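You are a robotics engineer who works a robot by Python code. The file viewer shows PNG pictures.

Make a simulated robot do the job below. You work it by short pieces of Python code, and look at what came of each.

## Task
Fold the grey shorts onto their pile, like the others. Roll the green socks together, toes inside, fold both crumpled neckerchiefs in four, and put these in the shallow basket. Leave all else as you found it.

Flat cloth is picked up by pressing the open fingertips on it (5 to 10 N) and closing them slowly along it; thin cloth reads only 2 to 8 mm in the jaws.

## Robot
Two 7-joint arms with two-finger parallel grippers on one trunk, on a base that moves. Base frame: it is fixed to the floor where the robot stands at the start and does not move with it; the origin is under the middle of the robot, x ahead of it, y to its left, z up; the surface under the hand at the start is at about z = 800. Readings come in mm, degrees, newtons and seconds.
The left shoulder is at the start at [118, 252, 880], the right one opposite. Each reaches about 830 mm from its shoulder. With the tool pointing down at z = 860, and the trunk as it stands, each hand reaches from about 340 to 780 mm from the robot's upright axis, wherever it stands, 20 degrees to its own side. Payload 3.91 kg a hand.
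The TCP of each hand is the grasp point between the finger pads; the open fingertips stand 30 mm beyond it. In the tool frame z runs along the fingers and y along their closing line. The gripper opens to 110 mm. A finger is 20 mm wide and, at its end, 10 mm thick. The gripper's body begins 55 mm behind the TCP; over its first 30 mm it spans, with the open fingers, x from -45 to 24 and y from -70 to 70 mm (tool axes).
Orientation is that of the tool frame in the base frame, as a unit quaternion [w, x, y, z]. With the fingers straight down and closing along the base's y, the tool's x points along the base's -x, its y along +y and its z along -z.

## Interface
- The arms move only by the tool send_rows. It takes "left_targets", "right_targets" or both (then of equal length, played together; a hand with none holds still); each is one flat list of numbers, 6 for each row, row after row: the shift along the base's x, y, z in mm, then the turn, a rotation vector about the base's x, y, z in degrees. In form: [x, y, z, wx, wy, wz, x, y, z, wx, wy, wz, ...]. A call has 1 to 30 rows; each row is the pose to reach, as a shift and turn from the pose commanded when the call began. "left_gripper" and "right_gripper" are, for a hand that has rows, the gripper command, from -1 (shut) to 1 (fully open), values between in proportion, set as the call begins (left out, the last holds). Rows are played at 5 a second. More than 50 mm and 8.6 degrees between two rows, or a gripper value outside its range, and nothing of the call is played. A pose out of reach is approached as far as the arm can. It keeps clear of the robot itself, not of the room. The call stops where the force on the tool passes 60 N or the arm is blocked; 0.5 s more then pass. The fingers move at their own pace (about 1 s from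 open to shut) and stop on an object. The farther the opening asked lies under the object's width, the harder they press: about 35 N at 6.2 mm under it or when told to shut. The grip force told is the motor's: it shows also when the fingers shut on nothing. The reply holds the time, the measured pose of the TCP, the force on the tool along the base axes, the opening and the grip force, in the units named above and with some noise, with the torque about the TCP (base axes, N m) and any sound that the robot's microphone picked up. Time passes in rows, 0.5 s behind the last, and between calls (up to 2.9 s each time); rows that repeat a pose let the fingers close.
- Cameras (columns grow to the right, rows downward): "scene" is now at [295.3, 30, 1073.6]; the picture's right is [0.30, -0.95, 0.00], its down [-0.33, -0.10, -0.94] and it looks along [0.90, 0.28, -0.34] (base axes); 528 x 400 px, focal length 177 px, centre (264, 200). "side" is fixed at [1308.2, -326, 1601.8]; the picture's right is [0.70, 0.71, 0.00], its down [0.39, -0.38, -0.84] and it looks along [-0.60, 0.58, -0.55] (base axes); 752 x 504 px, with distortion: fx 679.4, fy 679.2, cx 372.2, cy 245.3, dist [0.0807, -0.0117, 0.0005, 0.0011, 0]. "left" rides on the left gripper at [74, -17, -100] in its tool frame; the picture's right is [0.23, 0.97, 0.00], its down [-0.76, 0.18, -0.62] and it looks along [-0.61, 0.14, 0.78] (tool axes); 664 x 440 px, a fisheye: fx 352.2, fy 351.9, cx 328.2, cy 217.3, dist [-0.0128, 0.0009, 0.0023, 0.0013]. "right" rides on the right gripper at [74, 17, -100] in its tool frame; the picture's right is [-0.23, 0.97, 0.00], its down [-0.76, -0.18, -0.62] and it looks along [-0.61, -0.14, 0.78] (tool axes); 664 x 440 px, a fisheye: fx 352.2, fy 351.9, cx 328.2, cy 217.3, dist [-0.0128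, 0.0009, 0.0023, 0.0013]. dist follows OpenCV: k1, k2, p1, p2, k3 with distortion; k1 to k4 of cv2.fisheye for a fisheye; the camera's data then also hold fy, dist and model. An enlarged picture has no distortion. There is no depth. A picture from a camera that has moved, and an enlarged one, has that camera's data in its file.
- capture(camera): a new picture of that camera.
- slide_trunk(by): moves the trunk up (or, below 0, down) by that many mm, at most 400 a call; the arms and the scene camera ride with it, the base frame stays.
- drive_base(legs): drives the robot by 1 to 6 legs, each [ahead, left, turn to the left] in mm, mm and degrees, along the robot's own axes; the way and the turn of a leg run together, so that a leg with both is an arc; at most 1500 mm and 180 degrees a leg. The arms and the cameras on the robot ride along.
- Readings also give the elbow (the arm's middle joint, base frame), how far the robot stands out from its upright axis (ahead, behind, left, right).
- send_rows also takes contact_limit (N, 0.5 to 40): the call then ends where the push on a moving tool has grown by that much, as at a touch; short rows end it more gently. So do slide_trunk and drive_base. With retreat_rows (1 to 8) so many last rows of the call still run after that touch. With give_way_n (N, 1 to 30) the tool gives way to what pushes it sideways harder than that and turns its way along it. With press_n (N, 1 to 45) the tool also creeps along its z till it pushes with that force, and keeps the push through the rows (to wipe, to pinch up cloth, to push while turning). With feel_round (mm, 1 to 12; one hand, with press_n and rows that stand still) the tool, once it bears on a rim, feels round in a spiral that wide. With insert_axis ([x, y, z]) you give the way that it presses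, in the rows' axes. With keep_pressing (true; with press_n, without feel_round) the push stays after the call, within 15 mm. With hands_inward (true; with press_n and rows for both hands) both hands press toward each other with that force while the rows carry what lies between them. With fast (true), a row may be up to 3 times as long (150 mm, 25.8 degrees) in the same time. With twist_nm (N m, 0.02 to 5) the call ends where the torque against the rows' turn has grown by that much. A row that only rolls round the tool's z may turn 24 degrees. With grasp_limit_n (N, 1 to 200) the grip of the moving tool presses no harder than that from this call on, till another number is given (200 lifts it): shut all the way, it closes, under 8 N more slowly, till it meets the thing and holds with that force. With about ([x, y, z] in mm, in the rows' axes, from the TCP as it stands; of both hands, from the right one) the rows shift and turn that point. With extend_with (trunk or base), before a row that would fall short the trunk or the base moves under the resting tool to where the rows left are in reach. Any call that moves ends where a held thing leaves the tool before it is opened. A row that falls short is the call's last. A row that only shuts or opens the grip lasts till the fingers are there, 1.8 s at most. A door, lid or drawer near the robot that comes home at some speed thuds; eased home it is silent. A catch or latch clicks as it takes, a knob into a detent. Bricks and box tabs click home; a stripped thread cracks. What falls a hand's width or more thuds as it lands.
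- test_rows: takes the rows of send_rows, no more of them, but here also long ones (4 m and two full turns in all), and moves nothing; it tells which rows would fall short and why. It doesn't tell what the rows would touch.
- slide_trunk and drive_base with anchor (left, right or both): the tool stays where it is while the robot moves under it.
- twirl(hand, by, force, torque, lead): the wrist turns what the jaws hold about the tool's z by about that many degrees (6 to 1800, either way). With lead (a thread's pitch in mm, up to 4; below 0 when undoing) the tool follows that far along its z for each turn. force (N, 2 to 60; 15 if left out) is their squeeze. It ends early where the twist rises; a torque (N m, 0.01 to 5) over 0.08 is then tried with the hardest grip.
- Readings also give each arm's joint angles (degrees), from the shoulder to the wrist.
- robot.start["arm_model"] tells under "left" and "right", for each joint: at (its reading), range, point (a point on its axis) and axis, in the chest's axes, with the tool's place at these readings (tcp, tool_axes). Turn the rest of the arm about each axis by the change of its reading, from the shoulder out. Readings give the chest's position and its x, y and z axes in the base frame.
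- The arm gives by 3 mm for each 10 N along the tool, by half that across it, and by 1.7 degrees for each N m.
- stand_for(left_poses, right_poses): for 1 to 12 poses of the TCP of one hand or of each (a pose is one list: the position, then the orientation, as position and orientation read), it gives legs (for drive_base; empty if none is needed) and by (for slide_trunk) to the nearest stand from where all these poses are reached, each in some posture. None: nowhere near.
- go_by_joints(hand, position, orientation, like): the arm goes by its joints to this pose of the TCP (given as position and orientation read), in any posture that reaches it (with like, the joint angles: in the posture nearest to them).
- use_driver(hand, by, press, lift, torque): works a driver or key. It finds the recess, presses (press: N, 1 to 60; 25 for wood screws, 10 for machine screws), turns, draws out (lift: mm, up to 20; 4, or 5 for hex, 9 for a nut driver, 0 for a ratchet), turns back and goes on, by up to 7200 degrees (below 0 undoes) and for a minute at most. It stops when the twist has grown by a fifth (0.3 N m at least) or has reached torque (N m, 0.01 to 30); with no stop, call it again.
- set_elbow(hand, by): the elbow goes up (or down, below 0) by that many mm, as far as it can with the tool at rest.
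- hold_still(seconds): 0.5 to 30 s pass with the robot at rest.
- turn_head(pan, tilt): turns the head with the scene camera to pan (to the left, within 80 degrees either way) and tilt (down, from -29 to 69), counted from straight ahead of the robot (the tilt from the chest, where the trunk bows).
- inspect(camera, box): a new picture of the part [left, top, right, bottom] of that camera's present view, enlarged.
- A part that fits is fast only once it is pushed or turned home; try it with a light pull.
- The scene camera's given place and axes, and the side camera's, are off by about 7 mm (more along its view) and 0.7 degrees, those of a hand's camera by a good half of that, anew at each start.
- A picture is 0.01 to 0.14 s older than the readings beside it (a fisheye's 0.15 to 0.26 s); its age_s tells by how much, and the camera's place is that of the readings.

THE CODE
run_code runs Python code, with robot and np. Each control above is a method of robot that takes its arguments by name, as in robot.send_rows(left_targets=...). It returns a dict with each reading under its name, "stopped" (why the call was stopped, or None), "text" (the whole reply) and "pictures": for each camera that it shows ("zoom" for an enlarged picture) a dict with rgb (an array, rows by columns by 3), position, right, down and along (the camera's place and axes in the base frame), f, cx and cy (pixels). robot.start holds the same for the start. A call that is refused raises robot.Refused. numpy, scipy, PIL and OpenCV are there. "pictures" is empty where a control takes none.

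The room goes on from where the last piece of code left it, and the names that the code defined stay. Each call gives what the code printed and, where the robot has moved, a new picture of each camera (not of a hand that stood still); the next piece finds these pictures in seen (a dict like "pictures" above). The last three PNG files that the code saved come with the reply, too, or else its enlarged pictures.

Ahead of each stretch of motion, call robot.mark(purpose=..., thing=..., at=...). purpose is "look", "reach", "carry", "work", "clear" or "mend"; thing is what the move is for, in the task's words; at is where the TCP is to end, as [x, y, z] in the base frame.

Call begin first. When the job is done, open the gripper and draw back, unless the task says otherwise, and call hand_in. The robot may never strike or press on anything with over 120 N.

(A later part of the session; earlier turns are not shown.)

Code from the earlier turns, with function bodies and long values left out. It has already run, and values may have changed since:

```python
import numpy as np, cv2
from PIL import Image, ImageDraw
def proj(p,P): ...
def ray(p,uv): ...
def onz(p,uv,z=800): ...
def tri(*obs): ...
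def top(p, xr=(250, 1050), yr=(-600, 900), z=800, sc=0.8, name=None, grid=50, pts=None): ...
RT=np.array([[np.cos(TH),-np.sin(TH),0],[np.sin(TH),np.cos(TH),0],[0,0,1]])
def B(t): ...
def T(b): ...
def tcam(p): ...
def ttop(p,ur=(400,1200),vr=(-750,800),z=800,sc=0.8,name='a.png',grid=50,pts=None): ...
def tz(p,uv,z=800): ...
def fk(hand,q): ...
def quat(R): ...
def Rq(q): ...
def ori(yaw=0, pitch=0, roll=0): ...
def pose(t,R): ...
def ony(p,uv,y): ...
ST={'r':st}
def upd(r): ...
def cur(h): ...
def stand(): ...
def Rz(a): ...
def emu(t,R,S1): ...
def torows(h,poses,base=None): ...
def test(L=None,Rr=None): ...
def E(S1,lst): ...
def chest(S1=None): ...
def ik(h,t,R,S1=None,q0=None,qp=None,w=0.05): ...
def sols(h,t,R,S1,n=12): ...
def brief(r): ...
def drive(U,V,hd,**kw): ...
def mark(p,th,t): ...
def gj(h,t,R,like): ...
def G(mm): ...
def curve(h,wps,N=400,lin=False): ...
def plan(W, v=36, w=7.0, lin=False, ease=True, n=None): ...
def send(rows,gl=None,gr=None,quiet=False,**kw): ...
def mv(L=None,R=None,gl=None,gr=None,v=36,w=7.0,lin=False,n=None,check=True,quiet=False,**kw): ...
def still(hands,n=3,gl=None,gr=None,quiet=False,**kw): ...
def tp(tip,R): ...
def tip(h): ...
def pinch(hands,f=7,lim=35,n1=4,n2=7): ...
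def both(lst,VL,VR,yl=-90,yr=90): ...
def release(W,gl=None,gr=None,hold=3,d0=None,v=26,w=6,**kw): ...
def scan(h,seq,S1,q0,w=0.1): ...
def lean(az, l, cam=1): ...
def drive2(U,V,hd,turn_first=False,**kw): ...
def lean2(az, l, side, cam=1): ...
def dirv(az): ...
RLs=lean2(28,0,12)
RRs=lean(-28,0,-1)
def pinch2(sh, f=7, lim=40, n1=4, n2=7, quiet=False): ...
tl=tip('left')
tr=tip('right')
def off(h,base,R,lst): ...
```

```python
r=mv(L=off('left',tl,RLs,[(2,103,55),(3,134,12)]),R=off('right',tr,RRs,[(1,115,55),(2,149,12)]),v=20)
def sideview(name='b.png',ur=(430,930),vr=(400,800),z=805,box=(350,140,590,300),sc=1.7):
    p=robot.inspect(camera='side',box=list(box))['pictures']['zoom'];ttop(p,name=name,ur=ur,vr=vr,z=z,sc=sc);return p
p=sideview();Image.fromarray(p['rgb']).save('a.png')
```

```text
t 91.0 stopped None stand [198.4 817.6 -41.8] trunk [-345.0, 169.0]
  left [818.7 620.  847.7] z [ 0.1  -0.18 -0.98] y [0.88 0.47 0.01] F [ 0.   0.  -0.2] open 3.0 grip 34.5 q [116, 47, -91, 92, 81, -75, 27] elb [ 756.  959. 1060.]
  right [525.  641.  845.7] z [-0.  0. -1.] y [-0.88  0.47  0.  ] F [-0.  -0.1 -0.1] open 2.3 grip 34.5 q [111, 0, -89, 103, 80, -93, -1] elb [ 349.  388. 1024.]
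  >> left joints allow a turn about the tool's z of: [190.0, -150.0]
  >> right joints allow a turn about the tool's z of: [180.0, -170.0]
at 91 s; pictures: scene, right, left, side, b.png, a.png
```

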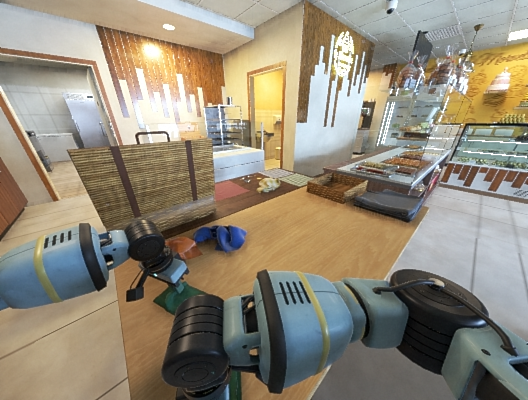

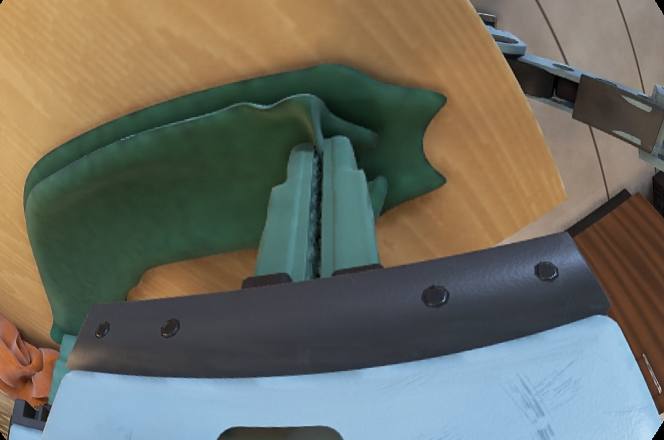

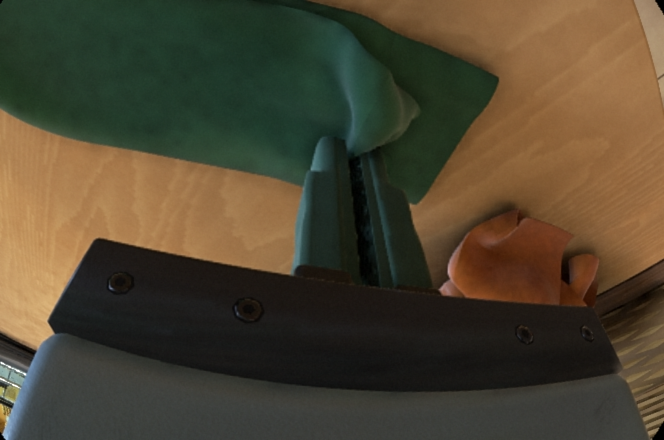

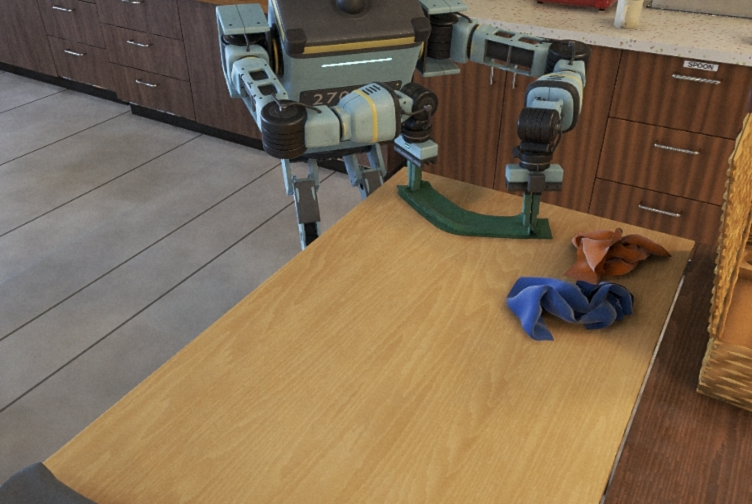

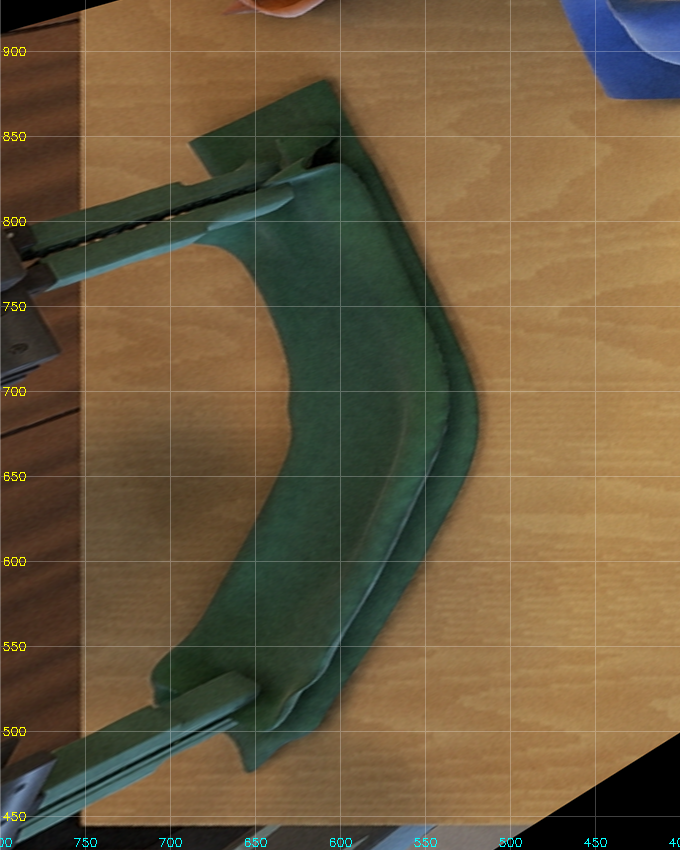

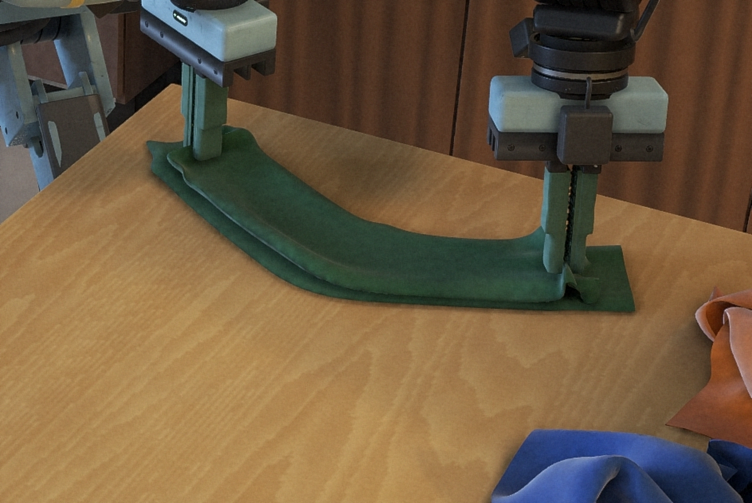

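```python
a=tip('left');b=tip('right')
mark('clear','green socks',[520,480,960])
L=[tp(a+5*dirv(28)+[0,0,-4],RLs),tp(a+10*dirv(28)+[0,0,-5],RLs),tp(a+13*dirv(28)+[0,0,-5],RLs),tp(a+13*dirv(28)+[0,0,5],RLs)]
R_=[tp(b-5*dirv(-28)+[0,-1,-3],RRs),tp(b-10*dirv(-28)+[0,-2,-4],RRs),tp(b-13*dirv(-28)+[0,-3,-4],RRs),tp(b-13*dirv(-28)+[0,-3,6],RRs)]
rest=plan({'left':[tp([830,622,860],RLs),tp([740,690,925],lean(5,0))],'right':[tp([512,640,860],RRs),tp([500,440,930],lean(-28,0,-1))]},v=34)
rows={'left':L+rest['left'][1:],'right':R_+rest['right'][1:]}
print(test(rows['left'],rows['right']))
r=send(rows,gl=36,gr=36)
p=sideview();Image.fromarray(p['rgb']).save('a.png')
```

```text
every row is in reach
t 94.1 stopped None stand [198.4 817.7 -41.8] trunk [-345.0, 169.0]
  left [741.8 690.  954.9] z [-0.01  0.   -1.  ] y [ 1.    0.09 -0.01] F [ 0.1 -0.  -0.3] open 36.0 grip 0.0 q [127, 53, -87, 108, 96, -97, 13] elb [ 754.  996. 1107.]
  right [499.8 439.6 960.2] z [-0.  0. -1.] y [-0.88  0.47  0.  ] F [0.1 0.2 0. ] open 36.3 grip 0.1 q [122, 26, -79, 103, 93, -101, -26] elb [ 238.  287. 1091.]
  >> left joints allow a turn about the tool's z of: [180.0, -160.0]
  >> right joints allow a turn about the tool's z of: [200.0, -140.0]
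at 94 s; pictures: scene, right, left, side, b.png, a.png
```

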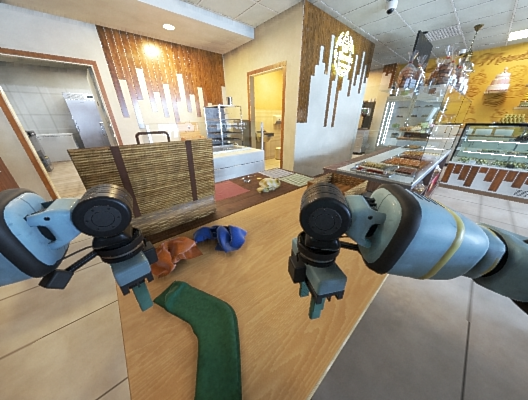

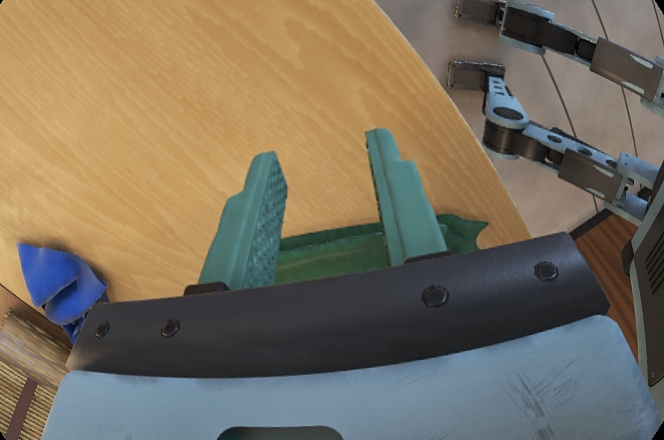

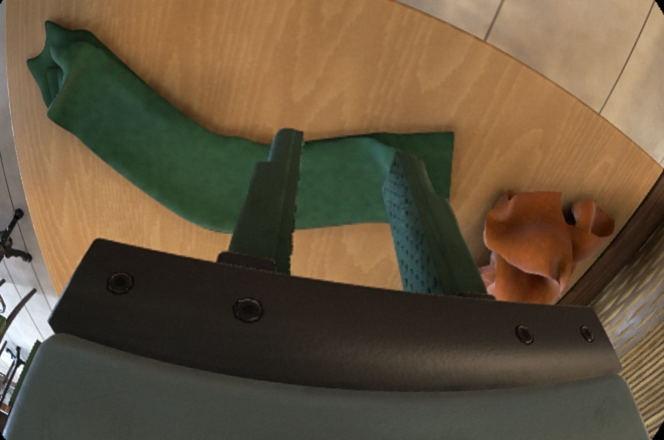

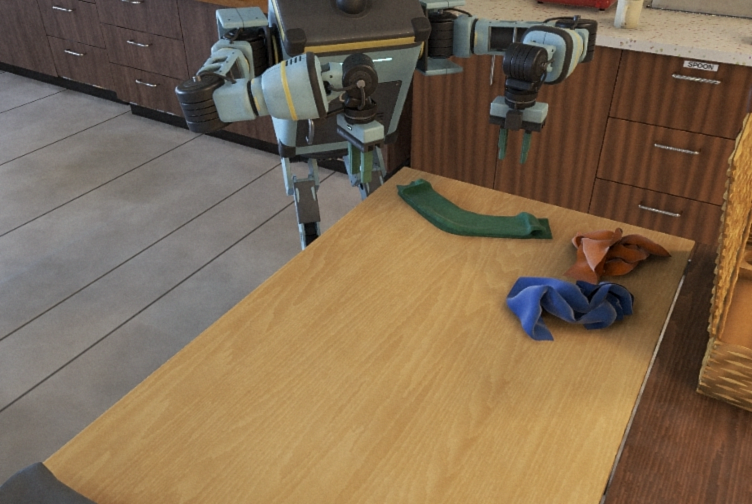

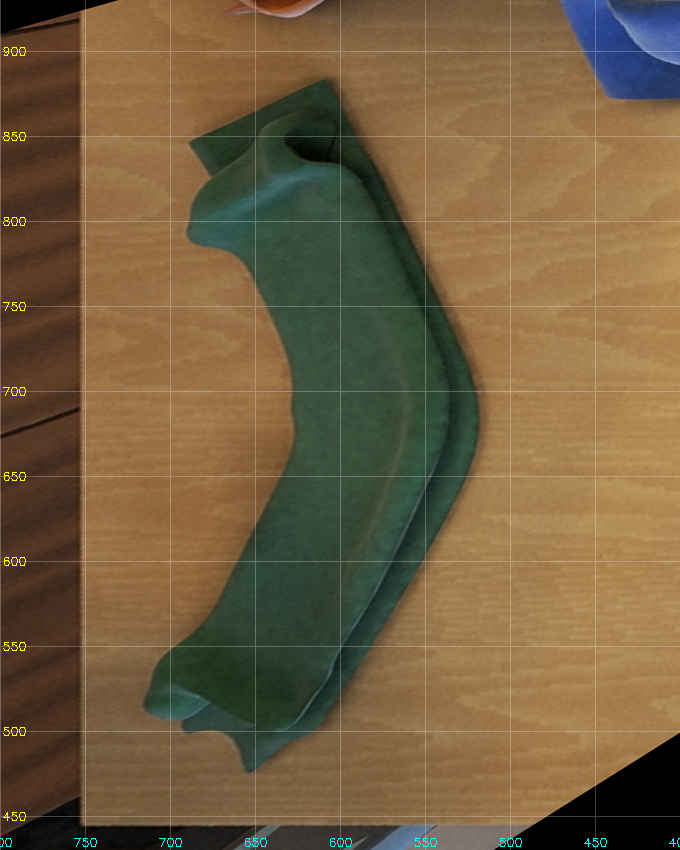

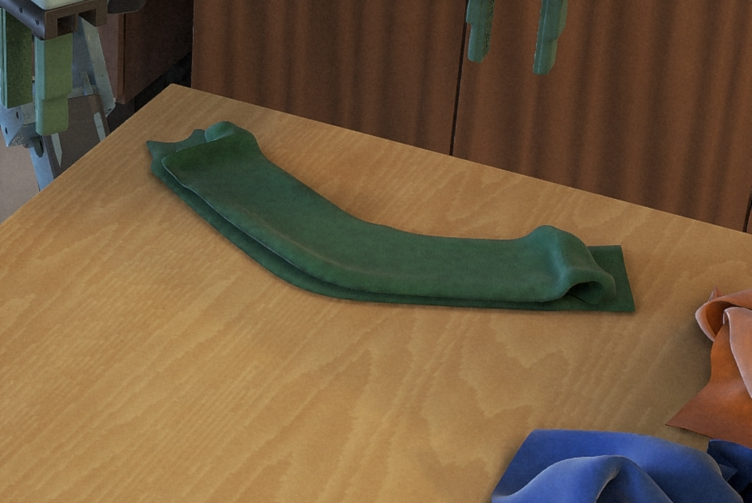

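```python
print(tz(seen['left'],[(46,21),(27,61),(42,48)],803))
O=np.array([486,660,800.]);AZ=-28
def sp(s,z,l,az=None,o=None,side=0):
    az=AZ if az is None else az;o=O if o is None else o
    return tp(o+s*dirv(az)+side*dirv(az+90)+[0,0,z],lean(az,l))
mark('reach','green socks',sp(28,5,0)[0])
r=mv(L=[sp(45,85,0),sp(28,35,-3),sp(28,14,-4)],gl=44,v=32)
```

```text
[[488.3 697.5 803. ]
 [463.1 658.2 803. ]
 [484.2 672.4 803. ]]
t 97.1 stopped None stand [198.4 817.6 -41.8] trunk [-345.0, 169.0]
  left [507.8 648.3 843.5] z [ 0.06 -0.04 -1.  ] y [ 0.88 -0.47  0.07] F [-0.2 -0.  -0.2] open 44.2 grip 0.0 q [119, 27, -98, 132, 79, -87, 29] elb [ 736.  846. 1064.]
  right [499.6 439.6 960.5] z [ 0.  0. -1.] y [-0.88  0.47  0.  ] F [-0.3 -0.  -0.1] open 36.3 grip 0.1 q [122, 26, -80, 103, 94, -100, -26] elb [ 237.  287. 1093.]
  >> left joints allow a turn about the tool's z of: [200.0, -150.0]
at 97 s; pictures: scene, left, side
```

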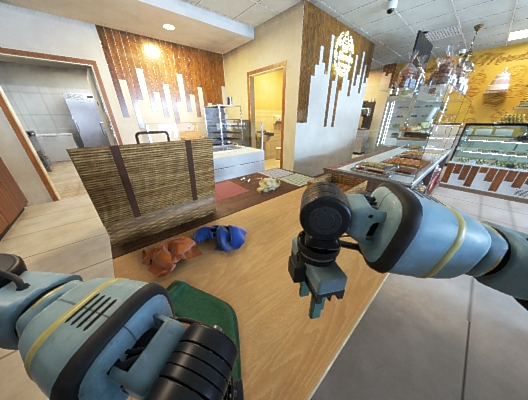

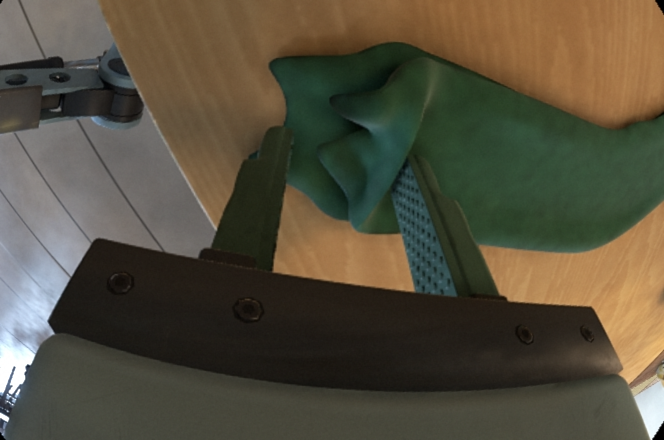

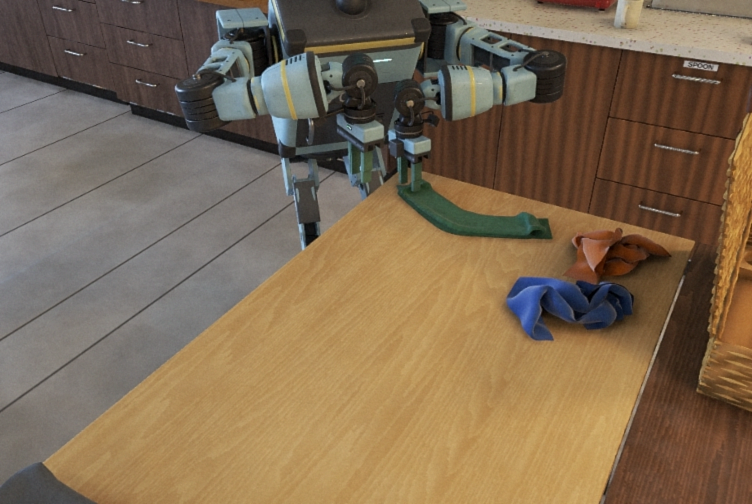

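```python
def fpts(h):
    t,R=cur(h);Rt=RT.T@R;o=ST['r'][h+'_opening']/2
    return [t+30*Rt[:,2]+sy*(o+k)*Rt[:,1]+sx*10*Rt[:,0] for sy in(-1,1) for k in(0,10) for sx in(-1,1)]
def near(h,name='a.png',z=804,r=110,sc=3.2,p=None,c=None):
    c=tip(h) if c is None else c
    ttop(p or seen[h],name=name,ur=(int(c[0]-r),int(c[0]+r)),vr=(int(c[1]-r),int(c[1]+r)),z=z,sc=sc,grid=20,pts=fpts(h))
near('left')
```

```text
at 97 s; pictures: a.png
```

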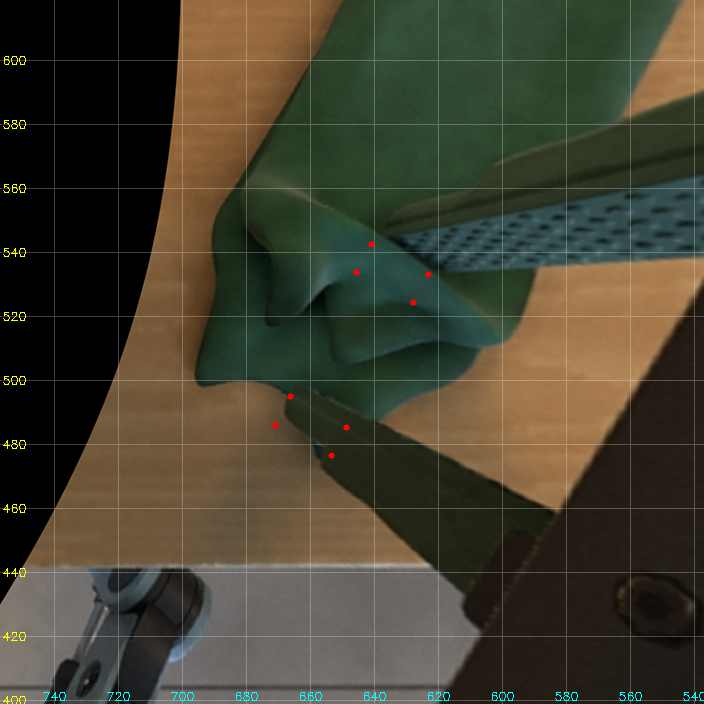

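```python
O=np.array([494,664,800.])
r=mv(L=[sp(30,12,-4)],n=1,quiet=True)
mark('work','green socks',sp(48,5,0)[0])
r=pinch2({'left':16*dirv(AZ)},f=8,n2=8)
print((tip('left')-O)@dirv(AZ),tip('left'))
def sz(name='a.png',box=(370,140,520,240)):
    p=robot.inspect(camera='side',box=list(box))['pictures']['zoom'];Image.fromarray(p['rgb']).save(name);return p
sz();
```

```text
pressed [('left', [520.3, 649.6, 805.5], 12.4)]
t 103.2 stopped None stand [198.4 817.6 -41.8] trunk [-345.0, 169.0]
  left [532.6 642.7 834.7] z [ 0.07 -0.04 -1.  ] y [ 0.88 -0.47  0.08] F [-0.7  0.4  7.5] open 5.3 grip 8.7 q [118, 30, -98, 129, 78, -86, 24] elb [ 741.  862. 1060.]
  right [499.4 439.6 960.4] z [ 0.  0. -1.] y [-0.88  0.47  0.  ] F [-0.2 -0.1 -0.3] open 36.3 grip 0.0 q [122, 26, -80, 103, 94, -100, -26] elb [ 237.  287. 1093.]
  >> left joints allow a turn about the tool's z of: [200.0, -160.0]
46.349260414951075 [534.55904947 641.5540285  804.78572637]
at 103 s; pictures: scene, left, side, a.png
```

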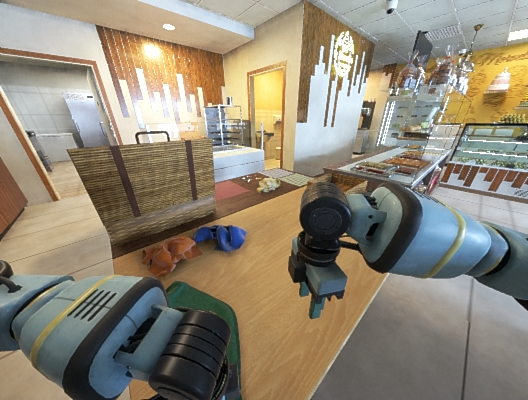

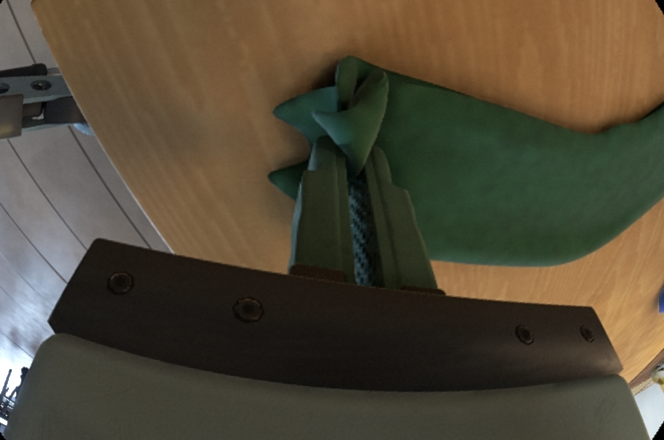

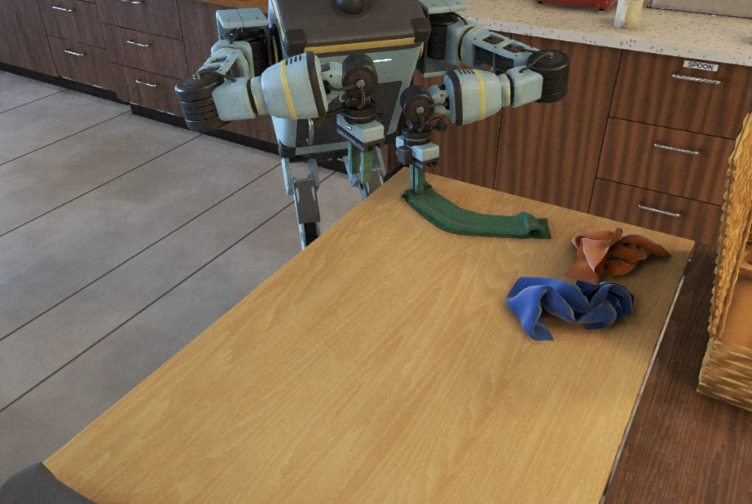

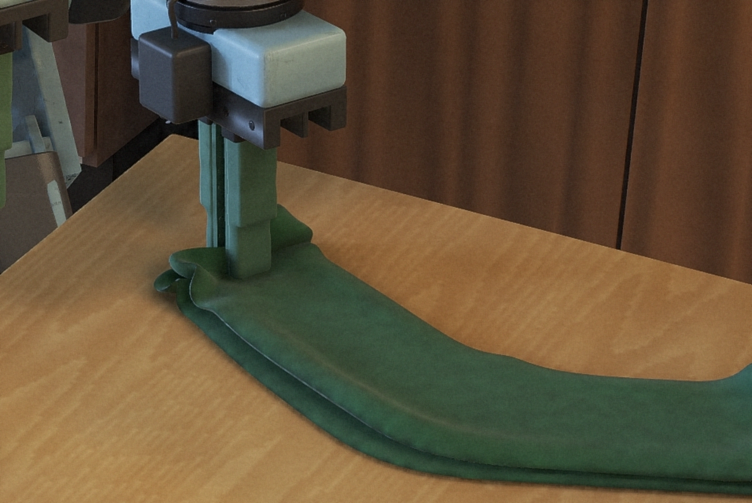

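```python
mark('work','green socks',sp(92,28,56)[0])
r=mv(L=[sp(48,25,4),sp(64,44,28),sp(94,28,56)],gl=0,grasp_limit_n=200,v=16,w=7)
sz();
```

```text
t 105.9 stopped None stand [198.4 817.6 -41.8] trunk [-345.0, 169.0]
  left [599.5 608.4 841.6] z [-0.73  0.4  -0.55] y [ 0.49 -0.26 -0.83] F [ 0.5 -0.7  0.2] open 5.0 grip 7.1 q [105, 24, -88, 74, 129, -106, -21] elb [722. 837. 997.]
  right [499.6 439.7 960.4] z [ 0.  0. -1.] y [-0.88  0.47  0.  ] F [-0.1 -0.1 -0.2] open 36.3 grip 0.0 q [122, 26, -80, 103, 94, -100, -26] elb [ 237.  287. 1093.]
  >> left joints allow a turn about the tool's z of: [150.0, -210.0]
at 106 s; pictures: scene, left, side, a.png
```

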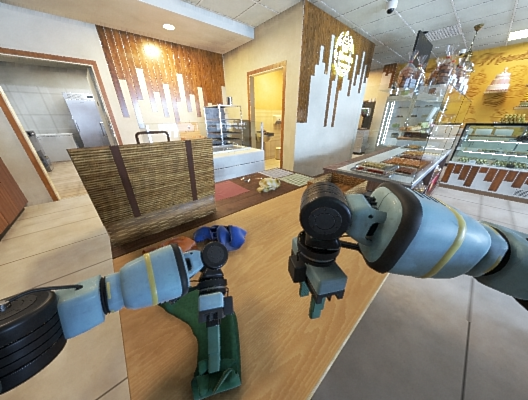

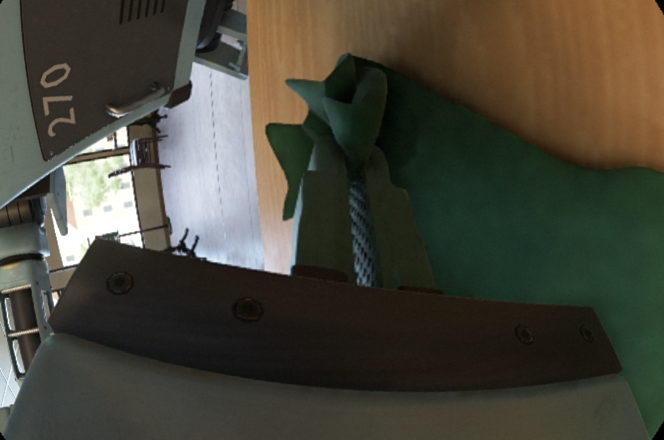

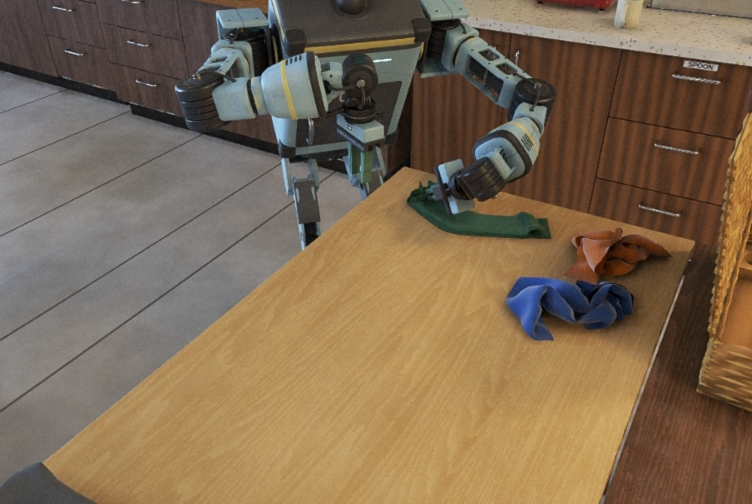

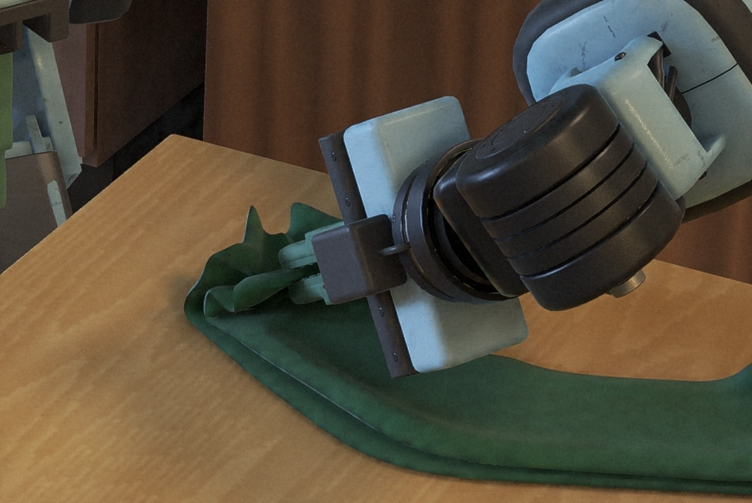

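```python
def zoom(cam,c,r,name,asp=None):
    p=robot.capture(camera=cam)['pictures'][cam]
    uv=proj(tcam(p),[c])[0];d=np.linalg.norm(np.asarray(c)-T(p['position']));H,W=p['rgb'].shape[:2]
    k=p['f']*r/d*(1 if cam!='scene' else 1.3);kw=k*W/H if cam in('side','scene') else k
    box=[max(0,int(uv[0]-kw)),max(0,int(uv[1]-k)),min(W,int(uv[0]+kw)),min(H,int(uv[1]+k))]
    z=robot.inspect(camera=cam,box=box)['pictures']['zoom']
    if name: Image.fromarray(z['rgb']).save(name)
    return z
c=tip('left')
zoom('side',c,70,'a.png');zoom('scene',c,70,'b.png');zoom('left',c,55,'c.png');
```

```text
at 106 s; pictures: a.png, b.png, c.png
```

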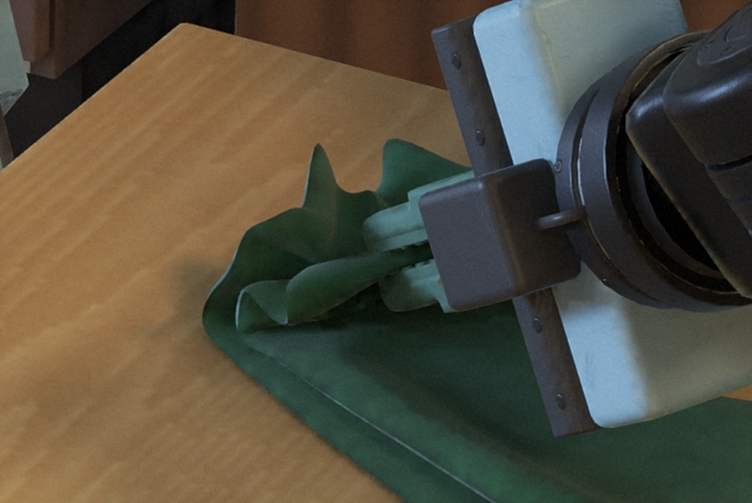

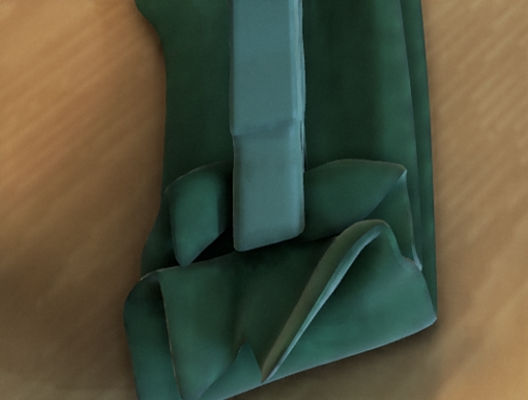

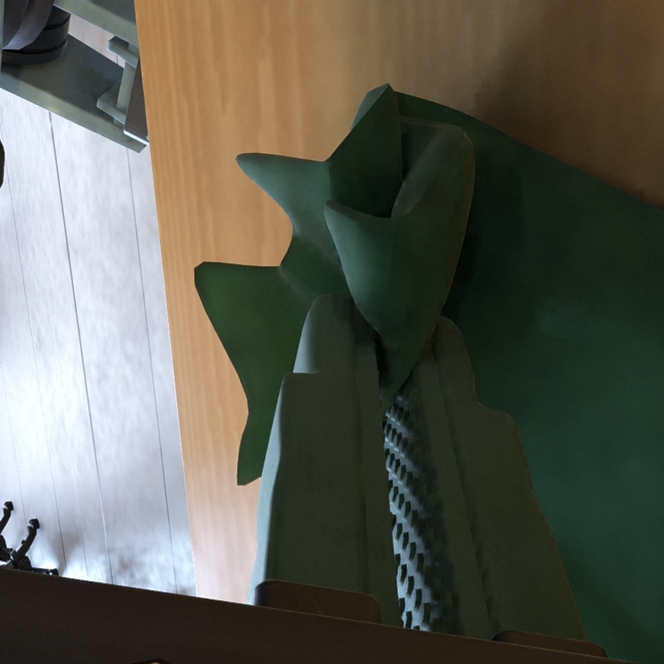

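```python
r=mv(L=[sp(108,27,58),sp(118,23,59)],v=12,quiet=True)
mark('clear','green socks',sp(130,80,20)[0])
r=release({'left':[sp(148,32,57),sp(150,62,42),sp(110,95,5)]},gl=20,hold=2,v=22,w=8)
c=O+90*dirv(AZ)+[0,0,10]
zoom('side',c,80,'a.png');zoom('left',c,65,'c.png');
```

```text
t 110.0 stopped None stand [198.4 817.7 -41.8] trunk [-345.0, 169.0]
  left [593.  610.6 924.6] z [-0.08  0.04 -1.  ] y [ 0.88 -0.47 -0.09] F [ 0.1 -0.   0. ] open 19.8 grip 0.0 q [126, 33, -90, 113, 100, -90, 4] elb [ 746.  880. 1108.]
  right [499.6 439.7 959.9] z [-0.  0. -1.] y [-0.88  0.47  0.  ] F [-0.3 -0.  -0.2] open 36.3 grip 0.0 q [122, 26, -80, 103, 94, -100, -26] elb [ 237.  287. 1094.]
  >> left joints allow a turn about the tool's z of: [170.0, -170.0]
at 110 s; pictures: scene, left, side, a.png, c.png
```

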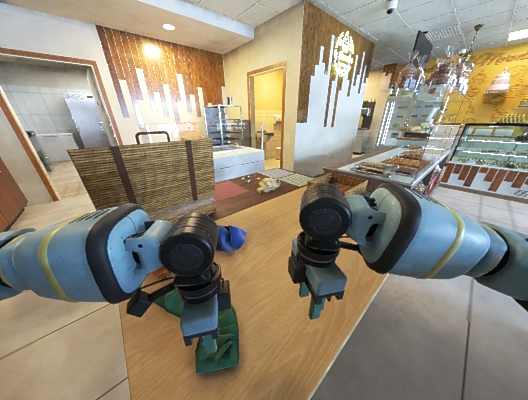

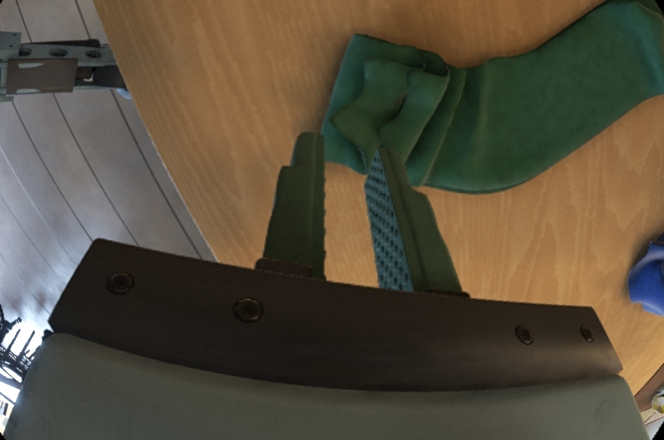

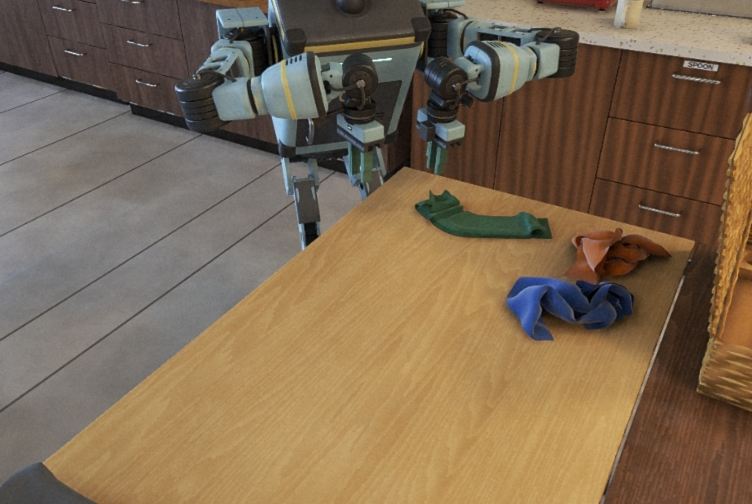

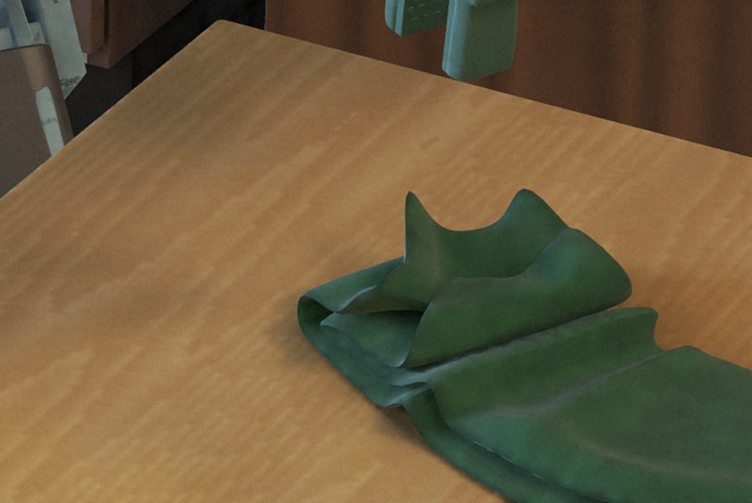

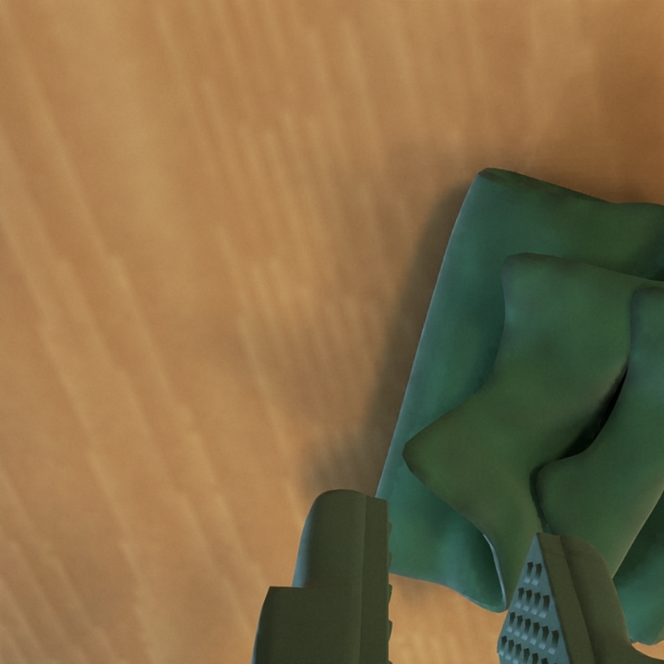

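```python
def sockmap(z=810,c=(680,620),r=(180,130)):
    ttop(seen['left'],name='b.png',ur=(c[0]-r[0],c[0]+r[0]+60),vr=(c[1]-r[1],c[1]+r[1]),z=z,sc=2.2,grid=20,pts=fpts('left'))
sockmap()
p=zoom('side',O+130*dirv(AZ)+[30,0,10],170,None)
ttop(p,name='a.png',ur=(500,920),vr=(490,750),z=810,sc=2.2,grid=20)
zoom('scene',c,80,'c.png');
for q in tz(seen['left'],[(358,34),(325,140),(447,65),(405,165),(466,68),(422,185)],812): print(q,((q-O)@dirv(AZ)).round(),((q-O)@dirv(AZ+90)).round())
```

```text
[611.8 652.5 812. ] 109.0 45.0
[574.7 588.3 812. ] 107.0 -29.0
[661.  624.3 812. ] 166.0 43.0
[624.1 559.  812. ] 164.0 -32.0
[672.9 620.8 812. ] 178.0 46.0
[634.  540.6 812. ] 182.0 -43.0
at 110 s; pictures: b.png, a.png, c.png
```

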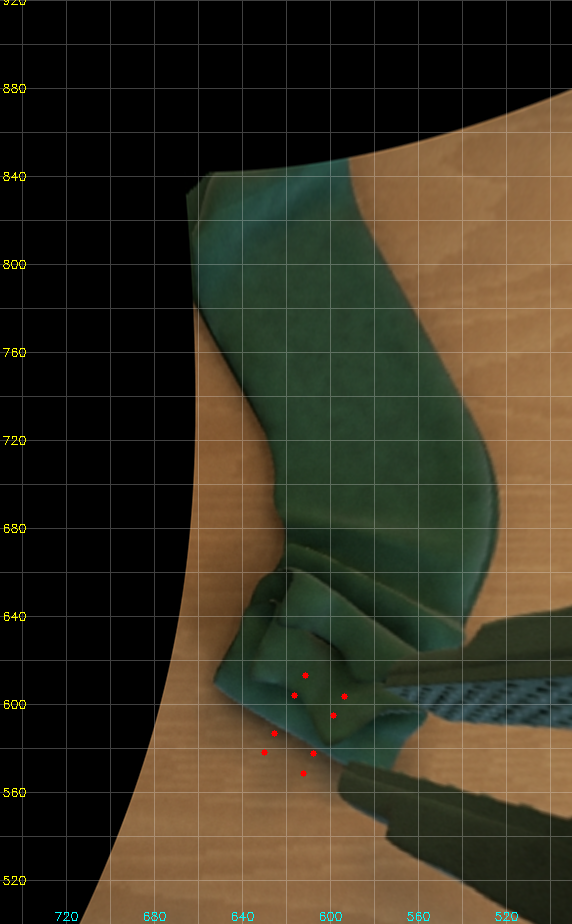

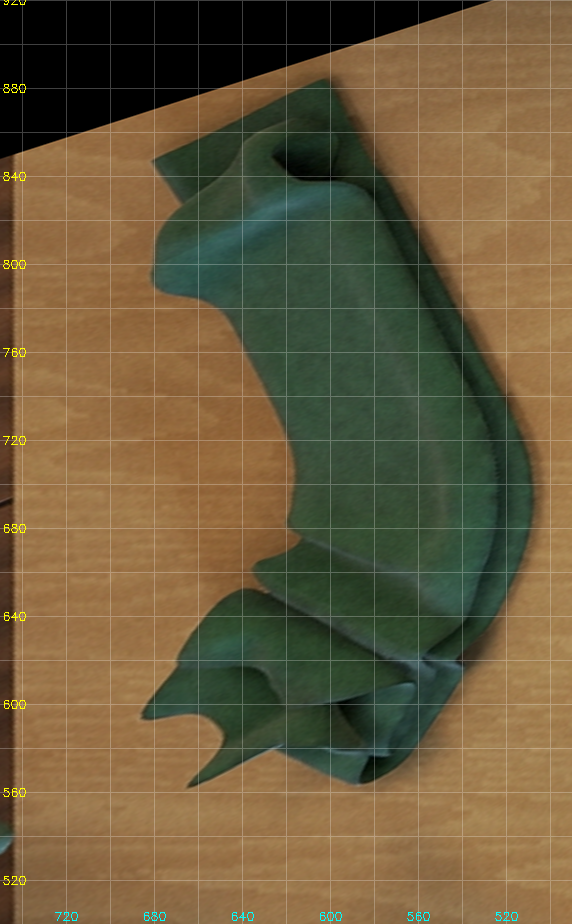

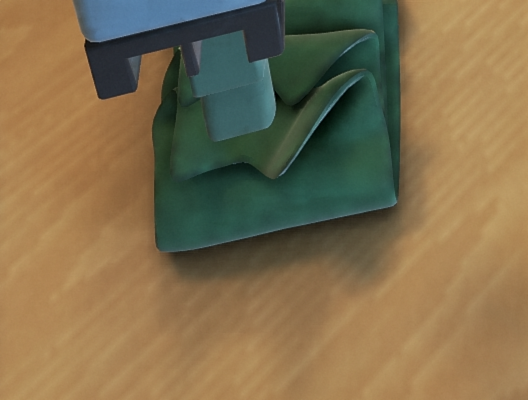

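```python
mark('reach','green socks',sp(121,10,-13,side=7)[0])
r=mv(L=[sp(72,62,-8,side=7),sp(76,33,-13,side=7),sp(112,27,-13,side=7),sp(121,17,-13,side=7)],gl=40,v=16,w=7)
c=O+130*dirv(AZ)+[0,0,10]
zoom('side',c,80,'a.png');zoom('left',tip('left'),60,'c.png');
```

```text
t 112.6 stopped None stand [198.4 817.6 -41.8] trunk [-345.0, 169.0]
  left [599.  616.9 845.5] z [ 0.2  -0.1  -0.97] y [ 0.86 -0.46  0.23] F [-0.2  0.4 -0.3] open 39.9 grip 0.1 q [123, 33, -101, 124, 73, -85, 17] elb [ 747.  878. 1081.]
  right [499.6 439.6 960.3] z [ 0.  0. -1.] y [-0.88  0.47  0.  ] F [-0.2 -0.1 -0.2] open 36.3 grip 0.1 q [123, 26, -79, 103, 94, -101, -26] elb [ 237.  287. 1092.]
  >> left joints allow a turn about the tool's z of: [190.0, -170.0]
at 113 s; pictures: scene, left, side, a.png, c.png
```

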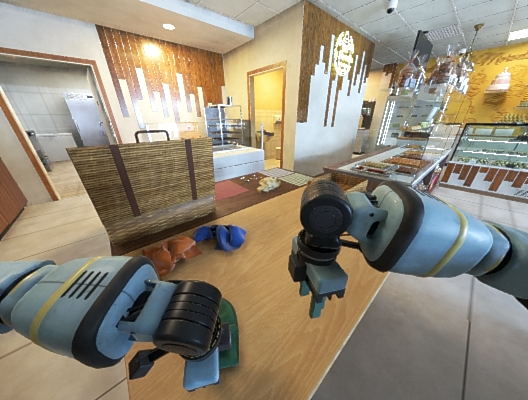

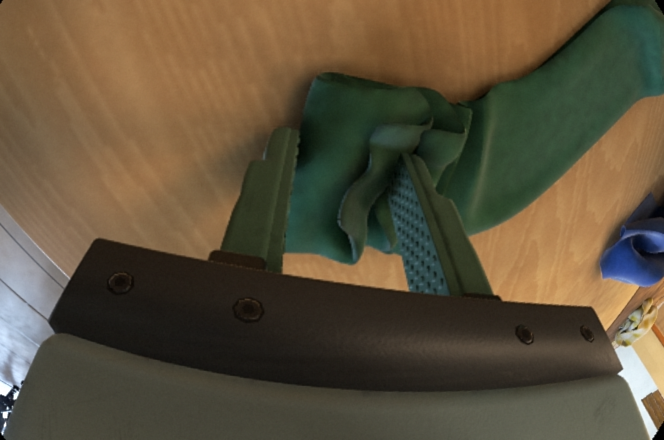

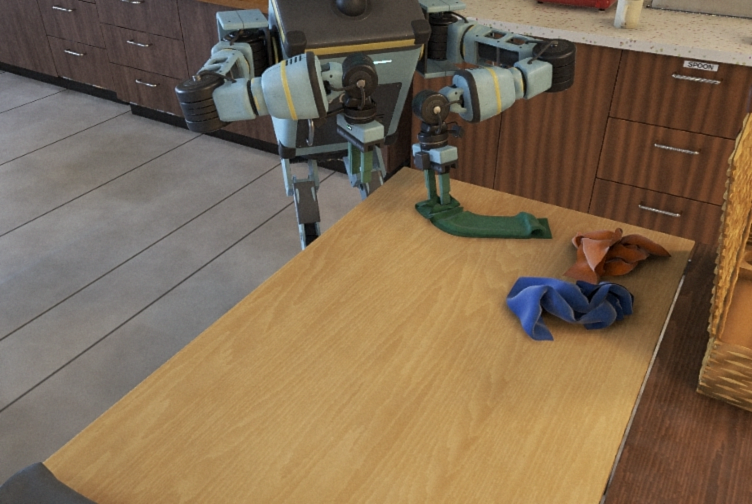

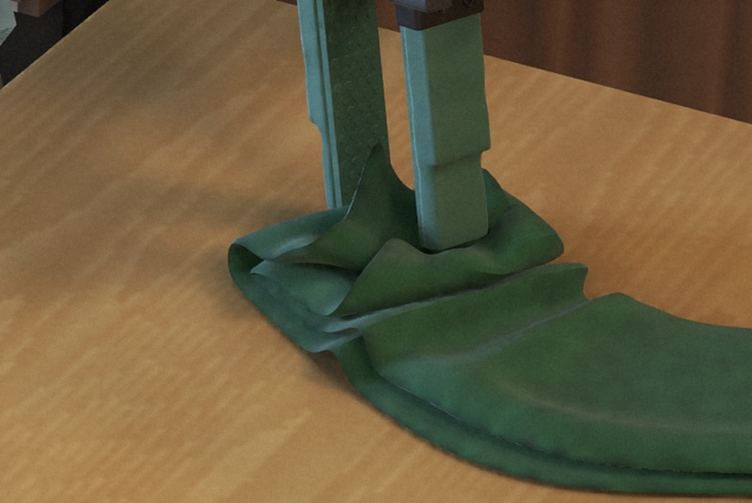

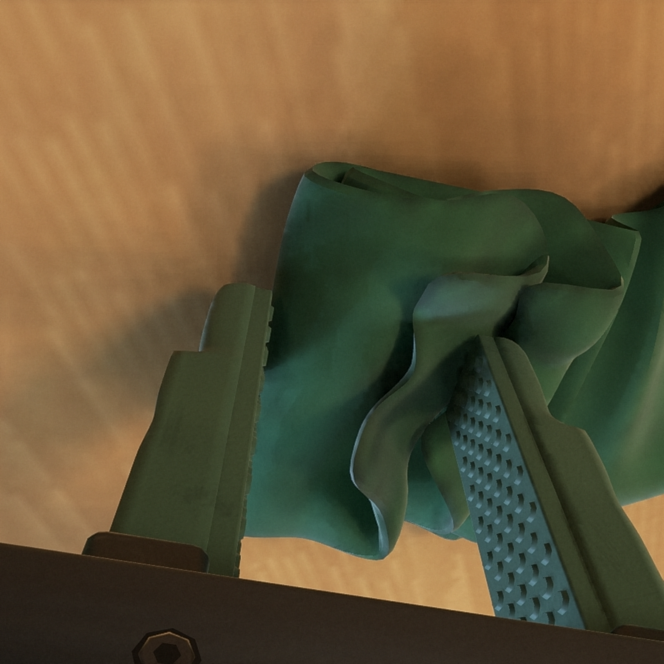

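```python
mark('work','green socks',[690,578,845])
r=pinch2({'left':13*dirv(AZ)},f=8,n1=5,n2=8)
print((tip('left')-O)@dirv(AZ),tip('left'))
zoom('side',c,80,'a.png');zoom('left',tip('left'),60,'c.png');
```

```text
pressed [('left', [603.7, 613.7, 808.4], 10.4)]
t 115.8 stopped None stand [198.4 817.6 -41.8] trunk [-345.0, 169.0]
  left [608.6 611.  837. ] z [ 0.2  -0.11 -0.97] y [ 0.86 -0.46  0.23] F [-0.6  0.2  7.1] open 7.9 grip 23.6 q [122, 33, -101, 122, 72, -83, 14] elb [ 747.  880. 1075.]
  right [499.2 439.9 960.4] z [ 0.  0. -1.] y [-0.88  0.47  0.  ] F [-0.2 -0.  -0.3] open 36.3 grip 0.1 q [123, 26, -79, 103, 94, -101, -26] elb [ 237.  287. 1092.]
  >> left joints allow a turn about the tool's z of: [190.0, -170.0]
132.8004709368116 [614.475227   607.70871133 807.77110712]
at 116 s; pictures: scene, left, side, a.png, c.png
```

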